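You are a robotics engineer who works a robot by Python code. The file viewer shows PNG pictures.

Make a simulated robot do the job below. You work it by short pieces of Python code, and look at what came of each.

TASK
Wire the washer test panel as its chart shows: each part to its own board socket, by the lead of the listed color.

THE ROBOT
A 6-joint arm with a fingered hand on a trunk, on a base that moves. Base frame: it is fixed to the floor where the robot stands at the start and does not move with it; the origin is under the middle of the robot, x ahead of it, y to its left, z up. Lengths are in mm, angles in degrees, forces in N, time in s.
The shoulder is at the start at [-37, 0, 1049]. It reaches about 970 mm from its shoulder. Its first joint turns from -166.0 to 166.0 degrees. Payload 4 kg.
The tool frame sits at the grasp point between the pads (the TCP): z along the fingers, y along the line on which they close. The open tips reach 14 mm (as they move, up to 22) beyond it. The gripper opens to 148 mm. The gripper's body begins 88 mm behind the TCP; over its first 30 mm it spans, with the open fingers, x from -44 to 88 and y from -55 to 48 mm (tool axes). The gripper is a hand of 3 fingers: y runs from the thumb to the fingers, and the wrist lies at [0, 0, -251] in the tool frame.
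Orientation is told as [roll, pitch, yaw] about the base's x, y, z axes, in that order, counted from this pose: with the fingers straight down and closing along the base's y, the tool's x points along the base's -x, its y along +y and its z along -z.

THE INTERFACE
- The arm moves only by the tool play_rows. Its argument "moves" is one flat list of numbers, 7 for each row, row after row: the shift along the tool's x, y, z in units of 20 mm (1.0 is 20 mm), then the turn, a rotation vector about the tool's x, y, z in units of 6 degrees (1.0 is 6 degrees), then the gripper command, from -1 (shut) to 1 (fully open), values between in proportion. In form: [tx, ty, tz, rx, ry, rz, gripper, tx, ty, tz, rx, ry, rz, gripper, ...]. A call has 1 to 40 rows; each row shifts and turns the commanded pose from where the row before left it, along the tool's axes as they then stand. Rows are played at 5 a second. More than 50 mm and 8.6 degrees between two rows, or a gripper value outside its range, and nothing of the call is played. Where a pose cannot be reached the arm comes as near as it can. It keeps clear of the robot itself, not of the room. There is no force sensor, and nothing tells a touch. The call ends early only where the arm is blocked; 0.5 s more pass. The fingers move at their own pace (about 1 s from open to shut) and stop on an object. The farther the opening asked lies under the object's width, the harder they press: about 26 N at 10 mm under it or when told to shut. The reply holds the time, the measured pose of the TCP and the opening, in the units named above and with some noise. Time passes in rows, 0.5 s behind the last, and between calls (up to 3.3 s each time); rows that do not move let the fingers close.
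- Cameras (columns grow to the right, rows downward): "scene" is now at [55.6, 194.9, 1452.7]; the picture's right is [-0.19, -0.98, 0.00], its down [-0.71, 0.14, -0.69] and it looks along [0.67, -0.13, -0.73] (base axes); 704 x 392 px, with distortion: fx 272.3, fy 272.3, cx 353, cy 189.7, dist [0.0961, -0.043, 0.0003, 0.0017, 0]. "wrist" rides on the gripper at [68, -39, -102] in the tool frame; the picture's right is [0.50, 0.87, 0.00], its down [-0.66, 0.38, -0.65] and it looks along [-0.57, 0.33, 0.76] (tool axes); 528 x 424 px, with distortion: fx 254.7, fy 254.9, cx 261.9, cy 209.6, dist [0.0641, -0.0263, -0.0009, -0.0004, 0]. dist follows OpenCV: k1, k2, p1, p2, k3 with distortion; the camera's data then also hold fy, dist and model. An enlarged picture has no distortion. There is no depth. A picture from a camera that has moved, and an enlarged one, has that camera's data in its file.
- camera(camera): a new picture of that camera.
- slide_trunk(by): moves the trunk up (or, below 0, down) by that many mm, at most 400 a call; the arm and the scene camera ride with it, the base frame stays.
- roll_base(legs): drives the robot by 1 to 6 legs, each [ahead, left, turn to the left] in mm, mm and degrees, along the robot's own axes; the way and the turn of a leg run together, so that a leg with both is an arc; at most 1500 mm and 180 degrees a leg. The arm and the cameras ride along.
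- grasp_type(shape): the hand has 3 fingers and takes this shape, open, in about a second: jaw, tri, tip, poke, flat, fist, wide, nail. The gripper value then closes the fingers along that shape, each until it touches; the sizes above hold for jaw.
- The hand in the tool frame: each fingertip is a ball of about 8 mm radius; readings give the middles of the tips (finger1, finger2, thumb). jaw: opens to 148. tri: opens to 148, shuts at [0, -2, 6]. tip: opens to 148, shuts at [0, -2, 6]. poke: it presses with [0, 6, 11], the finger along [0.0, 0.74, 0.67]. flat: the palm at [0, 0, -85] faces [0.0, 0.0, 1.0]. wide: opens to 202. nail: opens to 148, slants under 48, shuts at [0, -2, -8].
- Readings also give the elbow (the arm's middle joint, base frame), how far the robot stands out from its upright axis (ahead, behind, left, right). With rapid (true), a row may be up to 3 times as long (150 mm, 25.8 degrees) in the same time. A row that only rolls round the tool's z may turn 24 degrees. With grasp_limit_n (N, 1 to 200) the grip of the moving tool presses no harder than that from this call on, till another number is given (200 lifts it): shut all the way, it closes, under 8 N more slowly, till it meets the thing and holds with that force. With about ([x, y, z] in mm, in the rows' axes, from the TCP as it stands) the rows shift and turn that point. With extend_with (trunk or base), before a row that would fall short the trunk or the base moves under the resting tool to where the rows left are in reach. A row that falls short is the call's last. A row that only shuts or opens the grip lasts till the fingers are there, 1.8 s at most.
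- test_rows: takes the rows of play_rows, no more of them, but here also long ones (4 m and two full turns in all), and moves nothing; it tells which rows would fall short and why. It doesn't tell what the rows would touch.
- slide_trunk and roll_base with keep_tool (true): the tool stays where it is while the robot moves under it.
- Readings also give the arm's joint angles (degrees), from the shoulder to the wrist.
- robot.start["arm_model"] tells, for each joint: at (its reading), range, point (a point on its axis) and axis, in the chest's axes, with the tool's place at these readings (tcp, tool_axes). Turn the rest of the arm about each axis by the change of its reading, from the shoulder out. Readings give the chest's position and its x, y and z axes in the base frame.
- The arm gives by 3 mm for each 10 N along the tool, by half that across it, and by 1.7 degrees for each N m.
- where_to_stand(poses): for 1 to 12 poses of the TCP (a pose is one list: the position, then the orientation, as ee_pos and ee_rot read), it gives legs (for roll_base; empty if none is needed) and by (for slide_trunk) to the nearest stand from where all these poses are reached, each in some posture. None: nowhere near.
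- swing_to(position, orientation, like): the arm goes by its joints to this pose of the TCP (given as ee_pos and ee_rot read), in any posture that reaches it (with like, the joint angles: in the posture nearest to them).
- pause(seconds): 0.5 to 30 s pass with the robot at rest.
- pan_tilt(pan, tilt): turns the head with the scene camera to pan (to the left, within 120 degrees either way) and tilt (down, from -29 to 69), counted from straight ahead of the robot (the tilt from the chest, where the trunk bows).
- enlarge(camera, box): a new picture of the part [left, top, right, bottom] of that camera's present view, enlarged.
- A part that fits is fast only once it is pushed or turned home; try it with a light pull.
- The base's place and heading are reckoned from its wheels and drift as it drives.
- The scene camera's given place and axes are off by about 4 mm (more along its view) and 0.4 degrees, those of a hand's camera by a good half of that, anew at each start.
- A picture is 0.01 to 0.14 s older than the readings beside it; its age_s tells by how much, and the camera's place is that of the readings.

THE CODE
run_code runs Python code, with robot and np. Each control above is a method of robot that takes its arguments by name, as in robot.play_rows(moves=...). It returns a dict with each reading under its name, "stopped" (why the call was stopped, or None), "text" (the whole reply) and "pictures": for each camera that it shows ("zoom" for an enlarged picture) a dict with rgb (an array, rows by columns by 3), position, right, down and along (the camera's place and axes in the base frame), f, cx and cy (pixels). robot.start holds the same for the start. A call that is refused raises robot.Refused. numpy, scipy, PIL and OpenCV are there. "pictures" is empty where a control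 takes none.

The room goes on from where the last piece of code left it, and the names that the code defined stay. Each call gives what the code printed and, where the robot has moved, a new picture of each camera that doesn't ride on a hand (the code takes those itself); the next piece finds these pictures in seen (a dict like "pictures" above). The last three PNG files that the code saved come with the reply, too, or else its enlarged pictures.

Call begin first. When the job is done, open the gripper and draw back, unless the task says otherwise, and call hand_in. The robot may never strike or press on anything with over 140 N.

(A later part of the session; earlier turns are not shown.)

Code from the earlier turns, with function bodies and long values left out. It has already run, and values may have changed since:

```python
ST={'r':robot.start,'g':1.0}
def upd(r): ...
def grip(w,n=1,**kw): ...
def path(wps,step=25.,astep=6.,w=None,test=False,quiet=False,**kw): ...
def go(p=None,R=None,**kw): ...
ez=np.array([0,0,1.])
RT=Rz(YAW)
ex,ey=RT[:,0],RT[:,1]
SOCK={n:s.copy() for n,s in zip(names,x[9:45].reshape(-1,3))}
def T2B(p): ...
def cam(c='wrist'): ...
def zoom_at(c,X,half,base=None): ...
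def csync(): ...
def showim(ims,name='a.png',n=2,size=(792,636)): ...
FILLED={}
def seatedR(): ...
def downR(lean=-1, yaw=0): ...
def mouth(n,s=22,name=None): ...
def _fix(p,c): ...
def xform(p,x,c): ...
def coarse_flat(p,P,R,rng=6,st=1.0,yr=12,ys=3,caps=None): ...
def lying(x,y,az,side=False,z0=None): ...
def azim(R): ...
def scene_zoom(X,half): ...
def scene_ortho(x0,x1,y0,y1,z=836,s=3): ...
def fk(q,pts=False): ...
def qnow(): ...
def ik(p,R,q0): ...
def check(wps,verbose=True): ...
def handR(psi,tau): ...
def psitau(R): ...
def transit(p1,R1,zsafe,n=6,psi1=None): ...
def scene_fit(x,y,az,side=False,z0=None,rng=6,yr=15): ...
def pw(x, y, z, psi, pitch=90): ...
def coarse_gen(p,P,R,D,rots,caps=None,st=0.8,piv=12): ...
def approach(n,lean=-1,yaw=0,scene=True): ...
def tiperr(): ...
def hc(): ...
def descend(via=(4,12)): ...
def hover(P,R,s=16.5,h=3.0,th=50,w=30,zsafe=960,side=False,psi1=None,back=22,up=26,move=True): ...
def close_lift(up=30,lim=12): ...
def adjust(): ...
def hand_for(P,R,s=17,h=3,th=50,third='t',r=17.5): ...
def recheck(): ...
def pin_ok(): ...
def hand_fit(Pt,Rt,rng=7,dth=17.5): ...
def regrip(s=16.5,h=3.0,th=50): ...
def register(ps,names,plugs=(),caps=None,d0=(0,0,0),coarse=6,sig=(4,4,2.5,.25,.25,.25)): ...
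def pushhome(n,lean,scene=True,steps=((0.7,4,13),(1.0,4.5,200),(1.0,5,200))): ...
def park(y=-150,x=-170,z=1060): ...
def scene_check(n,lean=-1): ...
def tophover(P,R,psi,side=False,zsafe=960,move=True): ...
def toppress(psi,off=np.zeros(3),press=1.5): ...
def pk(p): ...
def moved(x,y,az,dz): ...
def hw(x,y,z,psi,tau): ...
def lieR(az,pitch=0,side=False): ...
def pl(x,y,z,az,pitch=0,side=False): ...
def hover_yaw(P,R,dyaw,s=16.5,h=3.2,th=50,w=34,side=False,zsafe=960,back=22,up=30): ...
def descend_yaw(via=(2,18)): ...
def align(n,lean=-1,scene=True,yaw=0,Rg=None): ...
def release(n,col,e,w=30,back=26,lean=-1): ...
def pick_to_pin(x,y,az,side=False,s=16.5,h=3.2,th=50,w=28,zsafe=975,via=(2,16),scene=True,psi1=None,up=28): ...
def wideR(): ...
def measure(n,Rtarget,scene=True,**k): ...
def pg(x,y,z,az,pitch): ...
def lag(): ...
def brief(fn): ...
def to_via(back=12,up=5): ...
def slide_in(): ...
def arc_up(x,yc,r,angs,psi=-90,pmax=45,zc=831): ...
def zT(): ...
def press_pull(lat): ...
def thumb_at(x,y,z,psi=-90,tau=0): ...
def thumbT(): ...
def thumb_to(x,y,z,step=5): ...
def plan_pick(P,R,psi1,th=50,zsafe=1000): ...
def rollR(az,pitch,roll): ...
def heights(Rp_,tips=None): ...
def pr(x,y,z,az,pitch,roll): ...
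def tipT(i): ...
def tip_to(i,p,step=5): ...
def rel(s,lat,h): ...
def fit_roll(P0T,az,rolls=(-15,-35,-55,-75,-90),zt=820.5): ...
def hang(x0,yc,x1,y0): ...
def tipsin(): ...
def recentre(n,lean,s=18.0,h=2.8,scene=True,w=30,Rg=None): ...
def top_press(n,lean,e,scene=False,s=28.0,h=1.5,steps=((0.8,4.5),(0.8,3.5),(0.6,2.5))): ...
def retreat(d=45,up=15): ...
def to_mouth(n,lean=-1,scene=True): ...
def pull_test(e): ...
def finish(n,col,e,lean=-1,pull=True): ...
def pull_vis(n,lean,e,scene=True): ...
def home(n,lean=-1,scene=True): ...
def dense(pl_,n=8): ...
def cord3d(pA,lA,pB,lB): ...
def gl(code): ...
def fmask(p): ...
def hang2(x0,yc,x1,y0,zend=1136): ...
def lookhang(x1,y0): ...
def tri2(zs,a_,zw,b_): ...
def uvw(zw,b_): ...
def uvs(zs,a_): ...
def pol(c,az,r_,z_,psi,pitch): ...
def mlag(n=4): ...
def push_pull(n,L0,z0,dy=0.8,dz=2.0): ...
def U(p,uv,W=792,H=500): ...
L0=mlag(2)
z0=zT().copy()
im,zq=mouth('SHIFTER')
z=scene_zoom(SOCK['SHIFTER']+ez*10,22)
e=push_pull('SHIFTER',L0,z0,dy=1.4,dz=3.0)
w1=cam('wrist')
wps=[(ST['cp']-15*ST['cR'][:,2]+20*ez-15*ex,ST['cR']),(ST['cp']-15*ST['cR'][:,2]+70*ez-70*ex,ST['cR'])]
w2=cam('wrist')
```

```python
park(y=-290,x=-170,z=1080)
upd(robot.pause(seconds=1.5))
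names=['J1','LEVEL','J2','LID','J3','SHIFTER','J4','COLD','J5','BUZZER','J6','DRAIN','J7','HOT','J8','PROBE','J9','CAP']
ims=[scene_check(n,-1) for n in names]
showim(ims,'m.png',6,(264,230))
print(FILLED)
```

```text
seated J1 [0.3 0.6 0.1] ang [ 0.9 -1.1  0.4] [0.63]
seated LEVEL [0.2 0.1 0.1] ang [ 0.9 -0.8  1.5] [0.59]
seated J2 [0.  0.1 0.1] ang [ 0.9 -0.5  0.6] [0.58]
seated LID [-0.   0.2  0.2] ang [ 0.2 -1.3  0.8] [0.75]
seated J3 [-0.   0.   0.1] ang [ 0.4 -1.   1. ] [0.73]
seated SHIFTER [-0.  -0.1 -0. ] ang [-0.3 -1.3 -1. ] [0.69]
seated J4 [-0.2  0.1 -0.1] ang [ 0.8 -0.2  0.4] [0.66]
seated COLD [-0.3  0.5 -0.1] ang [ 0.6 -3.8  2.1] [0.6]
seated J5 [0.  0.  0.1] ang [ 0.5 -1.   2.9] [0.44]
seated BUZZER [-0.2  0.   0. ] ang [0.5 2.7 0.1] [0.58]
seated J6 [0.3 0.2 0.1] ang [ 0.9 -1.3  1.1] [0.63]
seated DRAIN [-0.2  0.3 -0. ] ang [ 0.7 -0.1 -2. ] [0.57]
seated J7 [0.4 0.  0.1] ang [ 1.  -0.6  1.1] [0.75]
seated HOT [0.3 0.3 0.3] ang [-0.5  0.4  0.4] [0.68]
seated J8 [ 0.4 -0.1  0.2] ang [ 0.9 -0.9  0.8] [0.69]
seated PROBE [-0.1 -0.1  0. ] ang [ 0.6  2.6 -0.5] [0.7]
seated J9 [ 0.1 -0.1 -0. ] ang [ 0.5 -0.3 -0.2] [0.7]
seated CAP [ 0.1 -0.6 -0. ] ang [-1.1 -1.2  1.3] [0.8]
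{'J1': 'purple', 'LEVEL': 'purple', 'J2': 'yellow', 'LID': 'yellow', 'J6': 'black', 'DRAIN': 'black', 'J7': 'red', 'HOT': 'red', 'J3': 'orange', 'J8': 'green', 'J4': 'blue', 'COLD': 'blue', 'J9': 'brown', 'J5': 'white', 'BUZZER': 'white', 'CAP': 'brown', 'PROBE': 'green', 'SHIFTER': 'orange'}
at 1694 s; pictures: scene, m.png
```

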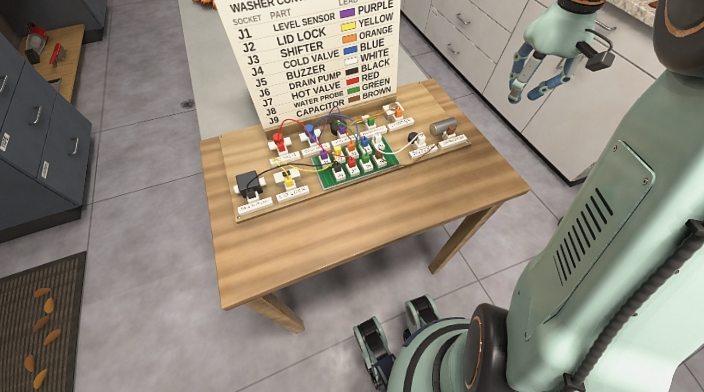

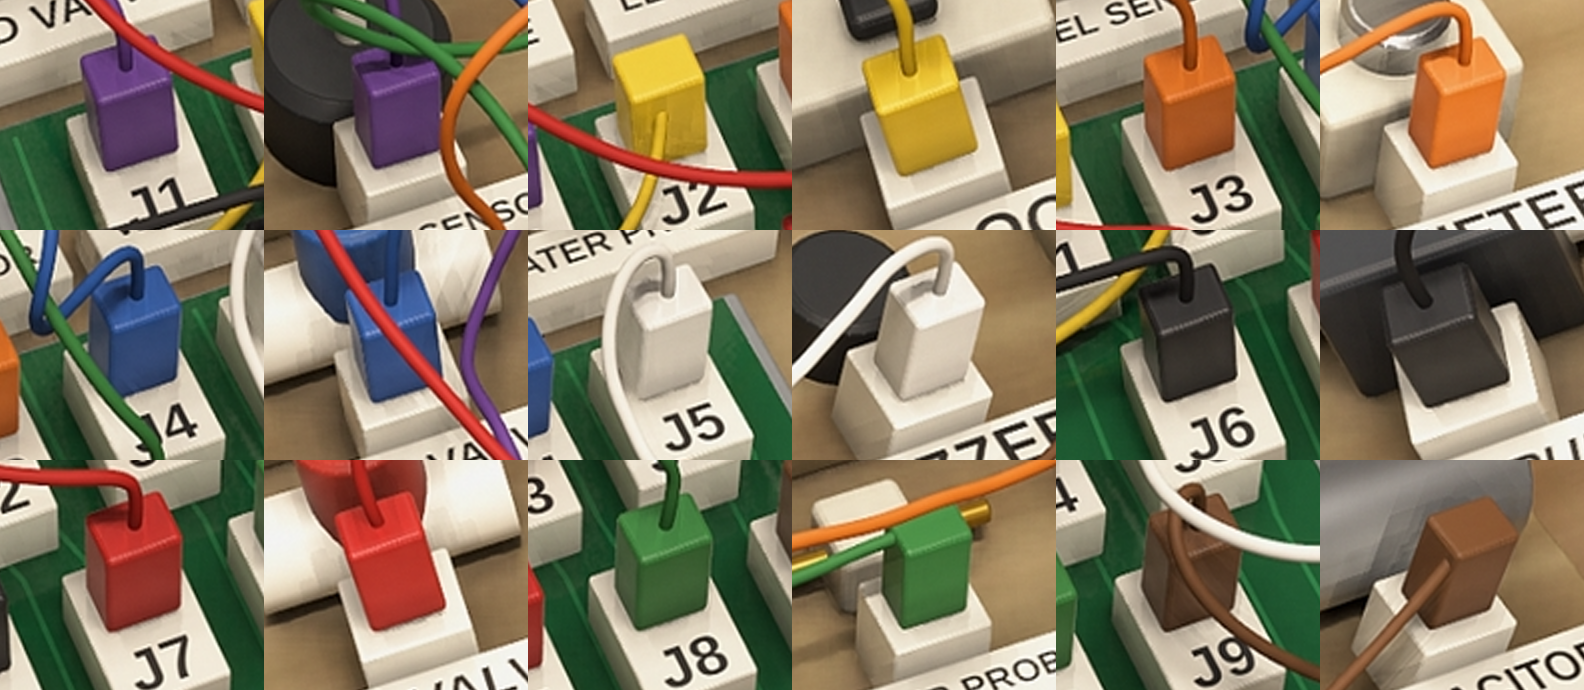

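```python
def lookR(azv,pit=15):
    p=np.radians(pit+41); d=np.array([np.cos(np.radians(azv)),np.sin(np.radians(azv)),0])
    zt=d*np.cos(p)-np.array([0,0,1.])*np.sin(p); lt=d*np.sin(p)+np.array([0,0,1.])*np.cos(p)
    l=np.array([-0.866,0.5,0]); z_=np.array([0,0,1.])
    A=np.stack([lt,np.cross(zt,lt),zt],1); B=np.stack([l,np.cross(z_,l),z_],1)
    return RT@A@B.T
csync()
for (x,y,azv) in ((-200,-150,40),(-200,-50,50),(-200,60,35),(-190,100,10),(-190,200,0),(-190,260,-20),(-190,0,0),(-190,-200,0)):
    R_=lookR(azv); p_=T2B([x,y,895])
    q,err=ik(p_,R_,qnow())
    print((x,y,azv),np.round(q),round(float(err),2),np.round(psitau(R_)))
```

```text
(-200, -150, 40) [  47.   10.  136.   65.   47. -201.] 0.0 [-85.  21.]
(-200, -50, 50) [  33.    5.  143.   69.   43. -202.] 0.0 [-75.  21.]
(-200, 60, 35) [   5.   -4.  154.  109.   23. -205.] 0.0 [-90.  21.]
(-190, 100, 10) [ -21.   -3.  154.  212.   17. -264.] 0.0 [-115.   21.]
(-190, 200, 0) [ -45.    6.  143.   83.  -30. -107.] 0.0 [-125.   21.]
(-190, 260, -20) [ -56.   16.  128.  111.  -45. -108.] 0.0 [-145.   21.]
(-190, 0, 0) [ -0.  -5. 157.   1. -15. -61.] 0.0 [-125.   21.]
(-190, -200, 0) [  45.    5.  144.   97.   30. -193.] 0.0 [-125.   21.]
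at 1694 s; pictures: none, as the robot has not moved
```

```python
for (x,y,z_,azv) in ((-170,300,900,-35),(-160,330,900,-45),(-140,380,900,-50),(-60,420,910,-70),(-170,200,900,-35),(-180,150,900,-45)):
    R_=lookR(azv); p_=T2B([x,y,z_])
    wps=transit(p_,R_,1080)
    print((x,y,azv),check(wps))
```

```text
check True min [-61. -16.  93. -55.  49. -94.] max [ 42.  24. 119.  11.  75.  72.] end [-57.  24. 112. -55.  56.  72.]
(-170, 300, -35) True
check True min [-61. -15.  88. -48.  51. -94.] max [ 42.  30. 118.  10.  83.  73.] end [-58.  30. 100. -48.  63.  73.]
(-160, 330, -45) True
check True min [-61. -13.  72. -43.  53. -94.] max [ 42.  38. 116.  10.  90.  71.] end [-58.  38.  84. -43.  71.  71.]
(-140, 380, -50) True
check False min [-55.  -8.  12. -41.  56. -94.] max [ 42.  62. 110.   9. 116.  66.] end [-53.  61.  36. -36.  97.  66.]
(-60, 420, -70) False
check True min [-53. -18.  93. -63.  48. -94.] max [ 42.  14. 127.  12.  73.  74.] end [-49.  14. 127. -63.  48.  74.]
(-170, 200, -35) True
check True min [-49. -21.  93. -61.  49. -94.] max [ 42.  12. 131.  13.  73.  79.] end [-45.  12. 131. -61.  49.  79.]
(-180, 150, -45) True
at 1694 s; pictures: none, as the robot has not moved
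```

```python
R_=lookR(-32,pit=12); p_=T2B([-185,310,890])
wps=transit(p_,R_,1090)
assert check(wps)
path(wps[:-1],step=35,astep=8,w=75,quiet=True); path(wps[-1:],step=15,quiet=True); upd(robot.pause(seconds=1.0))
w=cam('wrist')
nm=['DRAIN','LID','HOT','COLD','LEVEL','J1','J6','J7']
ims=[zoom_at('wrist',SOCK[n]+ez*6,14) for n in nm]
showim([w]+ims,'m.png',3,(528,424))
```

```text
check True min [-64. -19.  92. -60.  48. -94.] max [ 43.  26. 121.  12.  77.  76.] end [-60.  26. 114. -60.  56.  76.]
at 1703 s; pictures: scene, m.png
```

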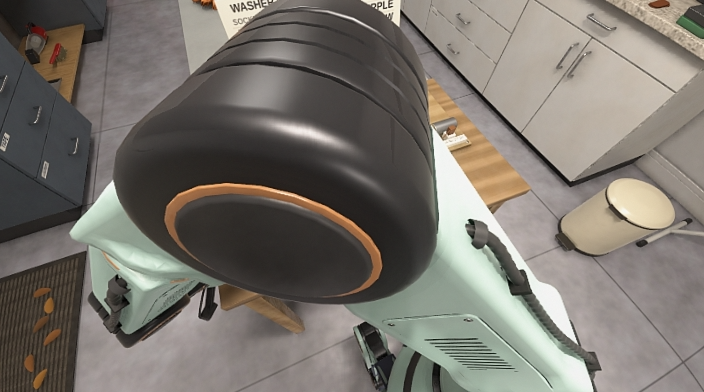

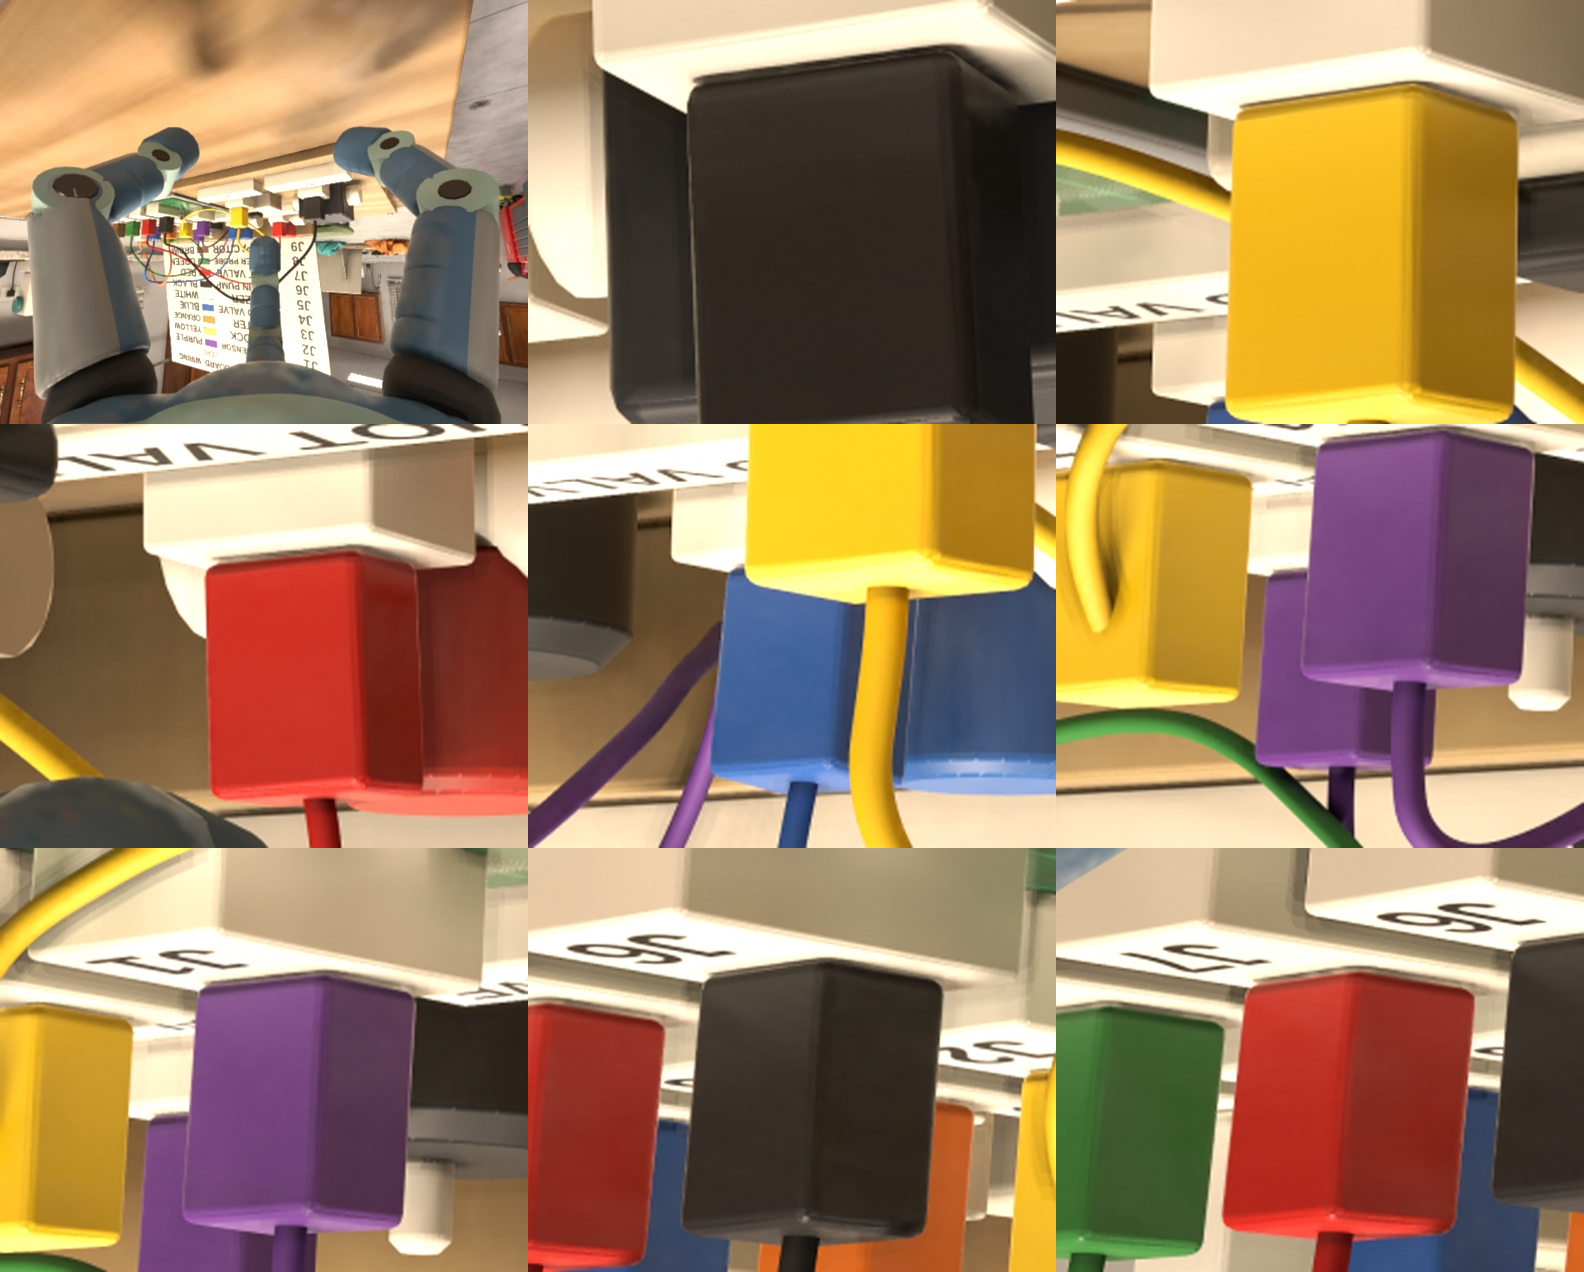

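```python
R_=lookR(-36,pit=13); p_=T2B([-195,120,895])
wps=[(p_,R_)]
assert check(wps)
path(wps,step=20,quiet=True); upd(robot.pause(seconds=1.0))
nm=['COLD','LEVEL','J2','J3','J4','J5','J8','J9','BUZZER','CAP','PROBE','SHIFTER']
ims=[zoom_at('wrist',SOCK[n]+ez*6,14) for n in nm]
showim([i['rgb'][::-1,::-1].copy() for i in ims],'m.png',4,(396,318))
```

```text
check True min [-57.   8. 122. -74.  44.  79.] max [-43.  21. 141. -63.  53.  83.] end [-43.   8. 141. -74.  44.  83.]
at 1707 s; pictures: scene, m.png
```

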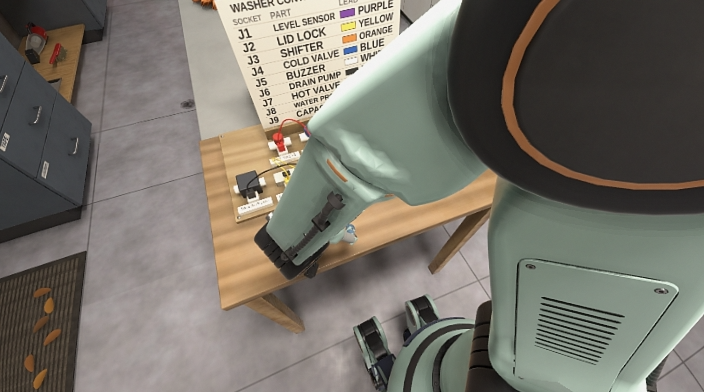

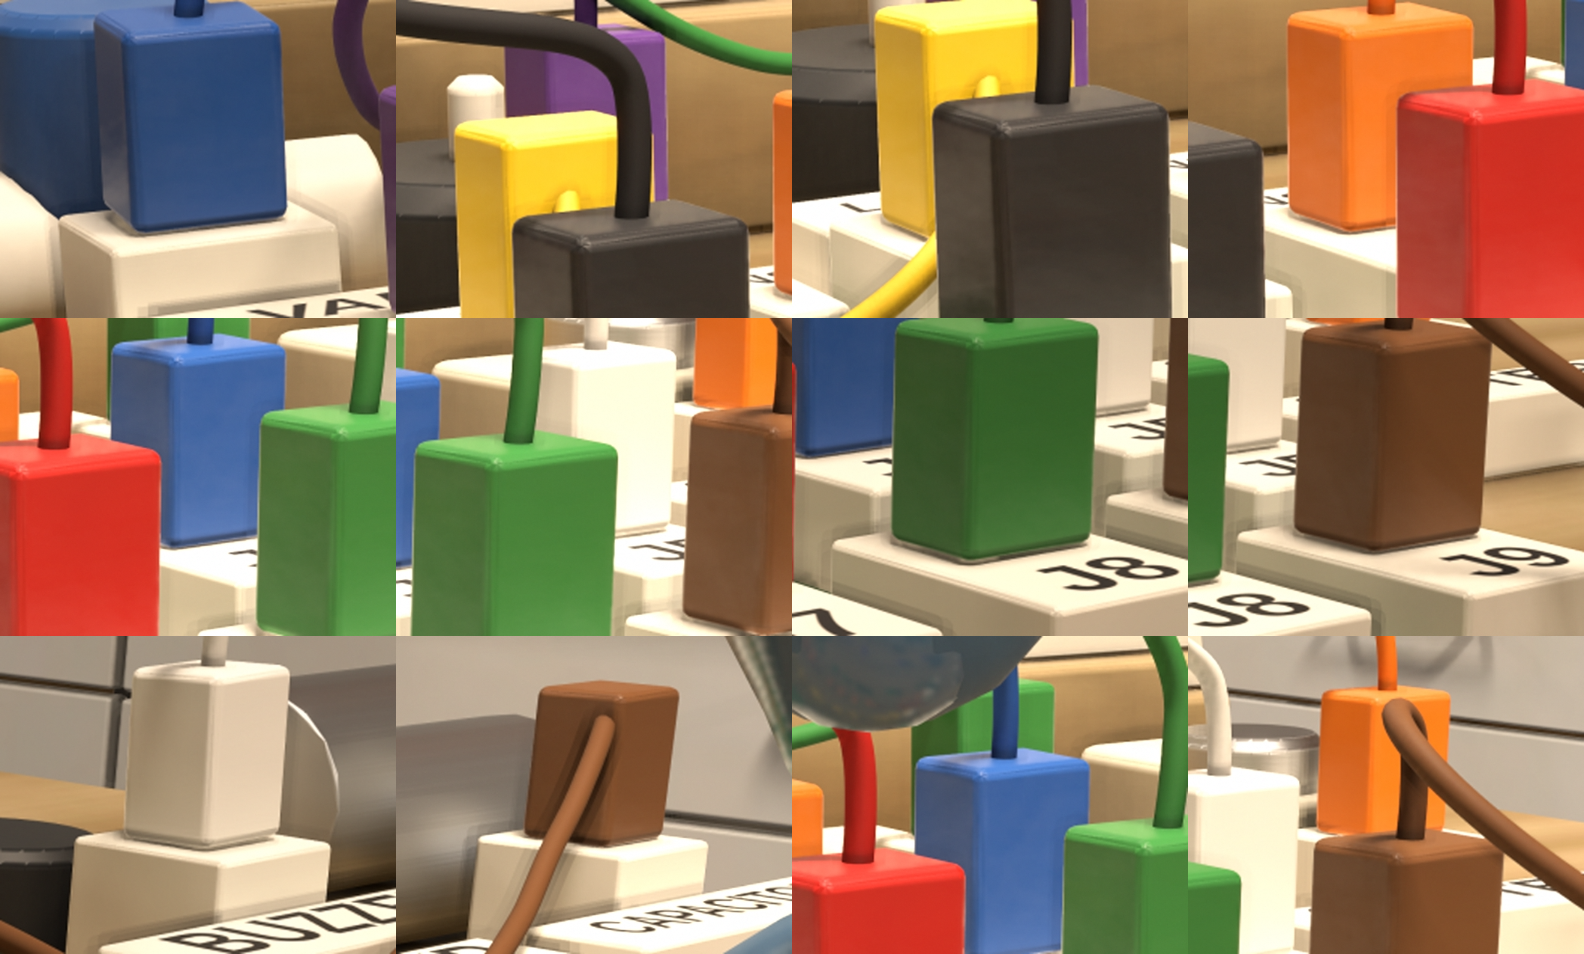

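```python
park(y=-300,x=-220,z=1100)
grip(148,4)
upd(robot.pause(seconds=5))
print(ST['r']['gripper_width'], zT())
zc=scene_zoom(T2B([190,0,1000]),200)
zp=scene_zoom(T2B([0,0,870]),230)
zl=scene_zoom(T2B([0,150,880]),125)
zr=scene_zoom(T2B([0,-130,880]),135)
showim([zc,zp,zl,zr],'m.png',2,(792,440))
_=[scene_check(n,-1) for n in names]
showim([zc,zp,zl,zr],'m.png',2,(792,440))
```

```text
147.4 [-219.5 -299.4 1100. ]
seated J1 [0.2 0.6 0.1] ang [ 0.9 -0.9  0.4] [0.6]
seated LEVEL [0.2 0.1 0.1] ang [ 1.  -0.9  1.6] [0.58]
seated J2 [0.  0.2 0.1] ang [ 0.9 -0.4  0.7] [0.57]
seated LID [0.  0.2 0.2] ang [ 0.2 -1.4  0.7] [0.75]
seated J3 [-0.   0.   0.1] ang [ 0.4 -1.1  0.9] [0.73]
seated SHIFTER [-0.  -0.1 -0. ] ang [-0.2 -1.3 -0.9] [0.68]
seated J4 [-0.2  0.1 -0.1] ang [ 0.8 -0.1  0.5] [0.66]
seated COLD [-0.3  0.5 -0.1] ang [ 0.7 -3.9  2. ] [0.64]
seated J5 [0.  0.1 0.1] ang [ 0.6 -1.   2.6] [0.48]
seated BUZZER [-0.2  0.1  0. ] ang [0.6 2.6 0.1] [0.57]
seated J6 [0.4 0.2 0.1] ang [ 0.9 -1.4  0.9] [0.63]
seated DRAIN [-0.1  0.3 -0. ] ang [ 0.7 -0.1 -2.1] [0.57]
seated J7 [0.4 0.  0.1] ang [ 1.  -0.6  1.1] [0.75]
seated HOT [0.3 0.3 0.3] ang [-0.4  0.2  0.5] [0.68]
seated J8 [ 0.4 -0.1  0.2] ang [ 0.9 -1.   0.6] [0.66]
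seated PROBE [-0.1 -0.1  0. ] ang [ 0.6  2.5 -0.5] [0.72]
seated J9 [ 0.1 -0.1 -0. ] ang [ 0.4 -0.3 -0.4] [0.72]
seated CAP [ 0.1 -0.5 -0. ] ang [-1.  -1.1  1.2] [0.83]
at 1719 s; pictures: scene, m.png
```

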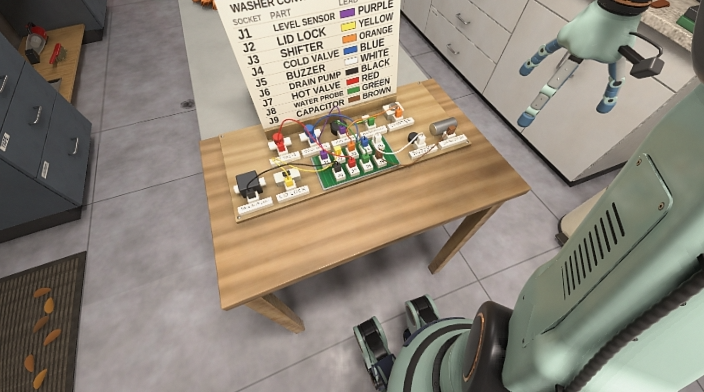

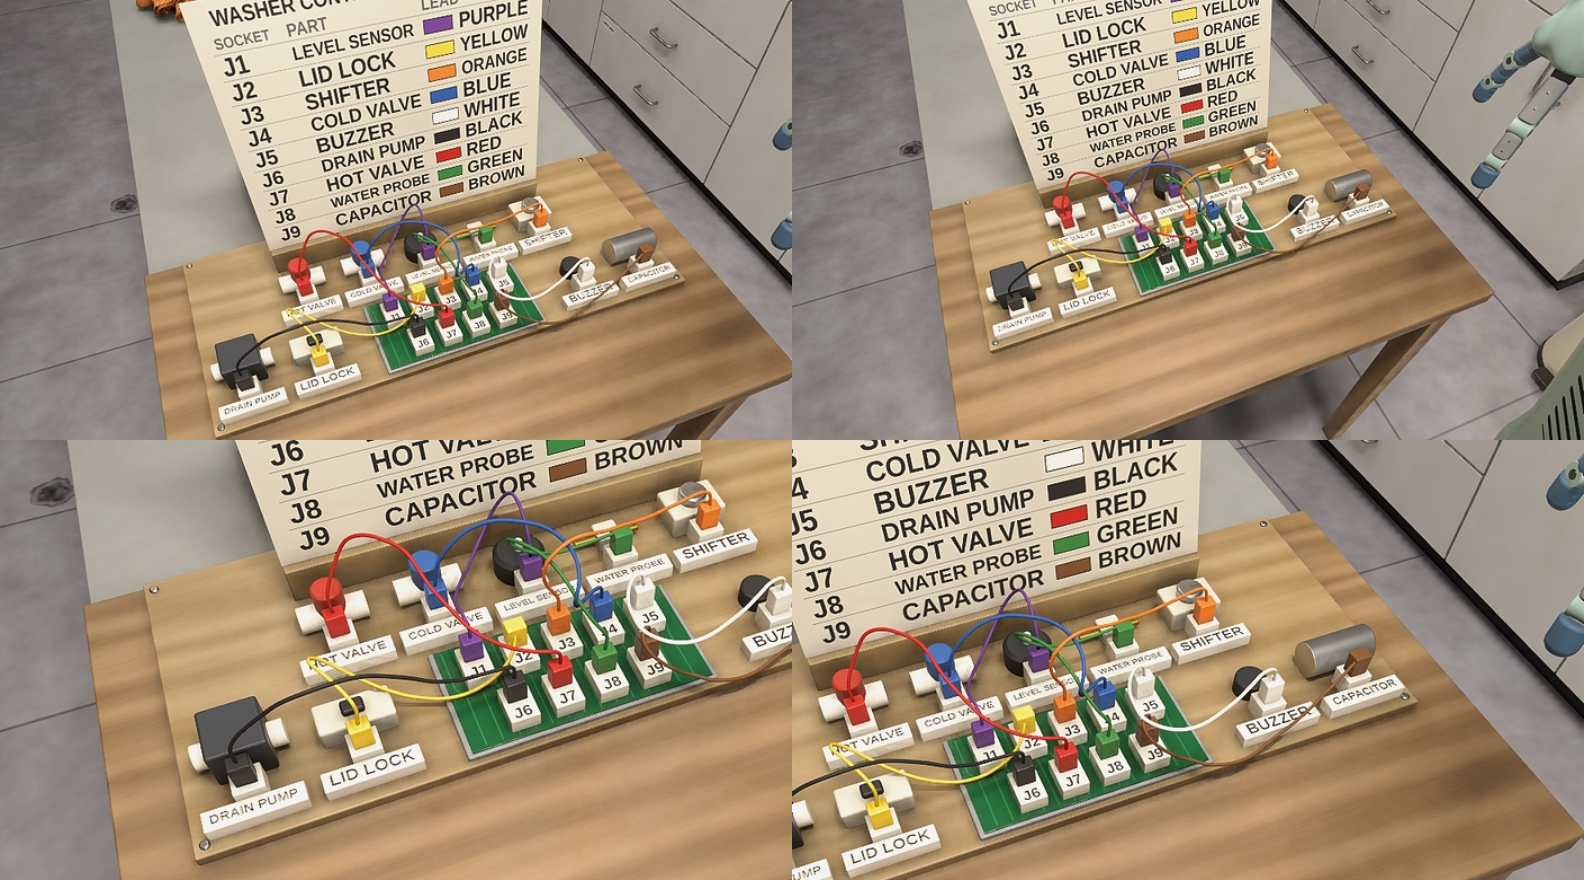

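Request:
hand_in()

```text
Handed in.
```

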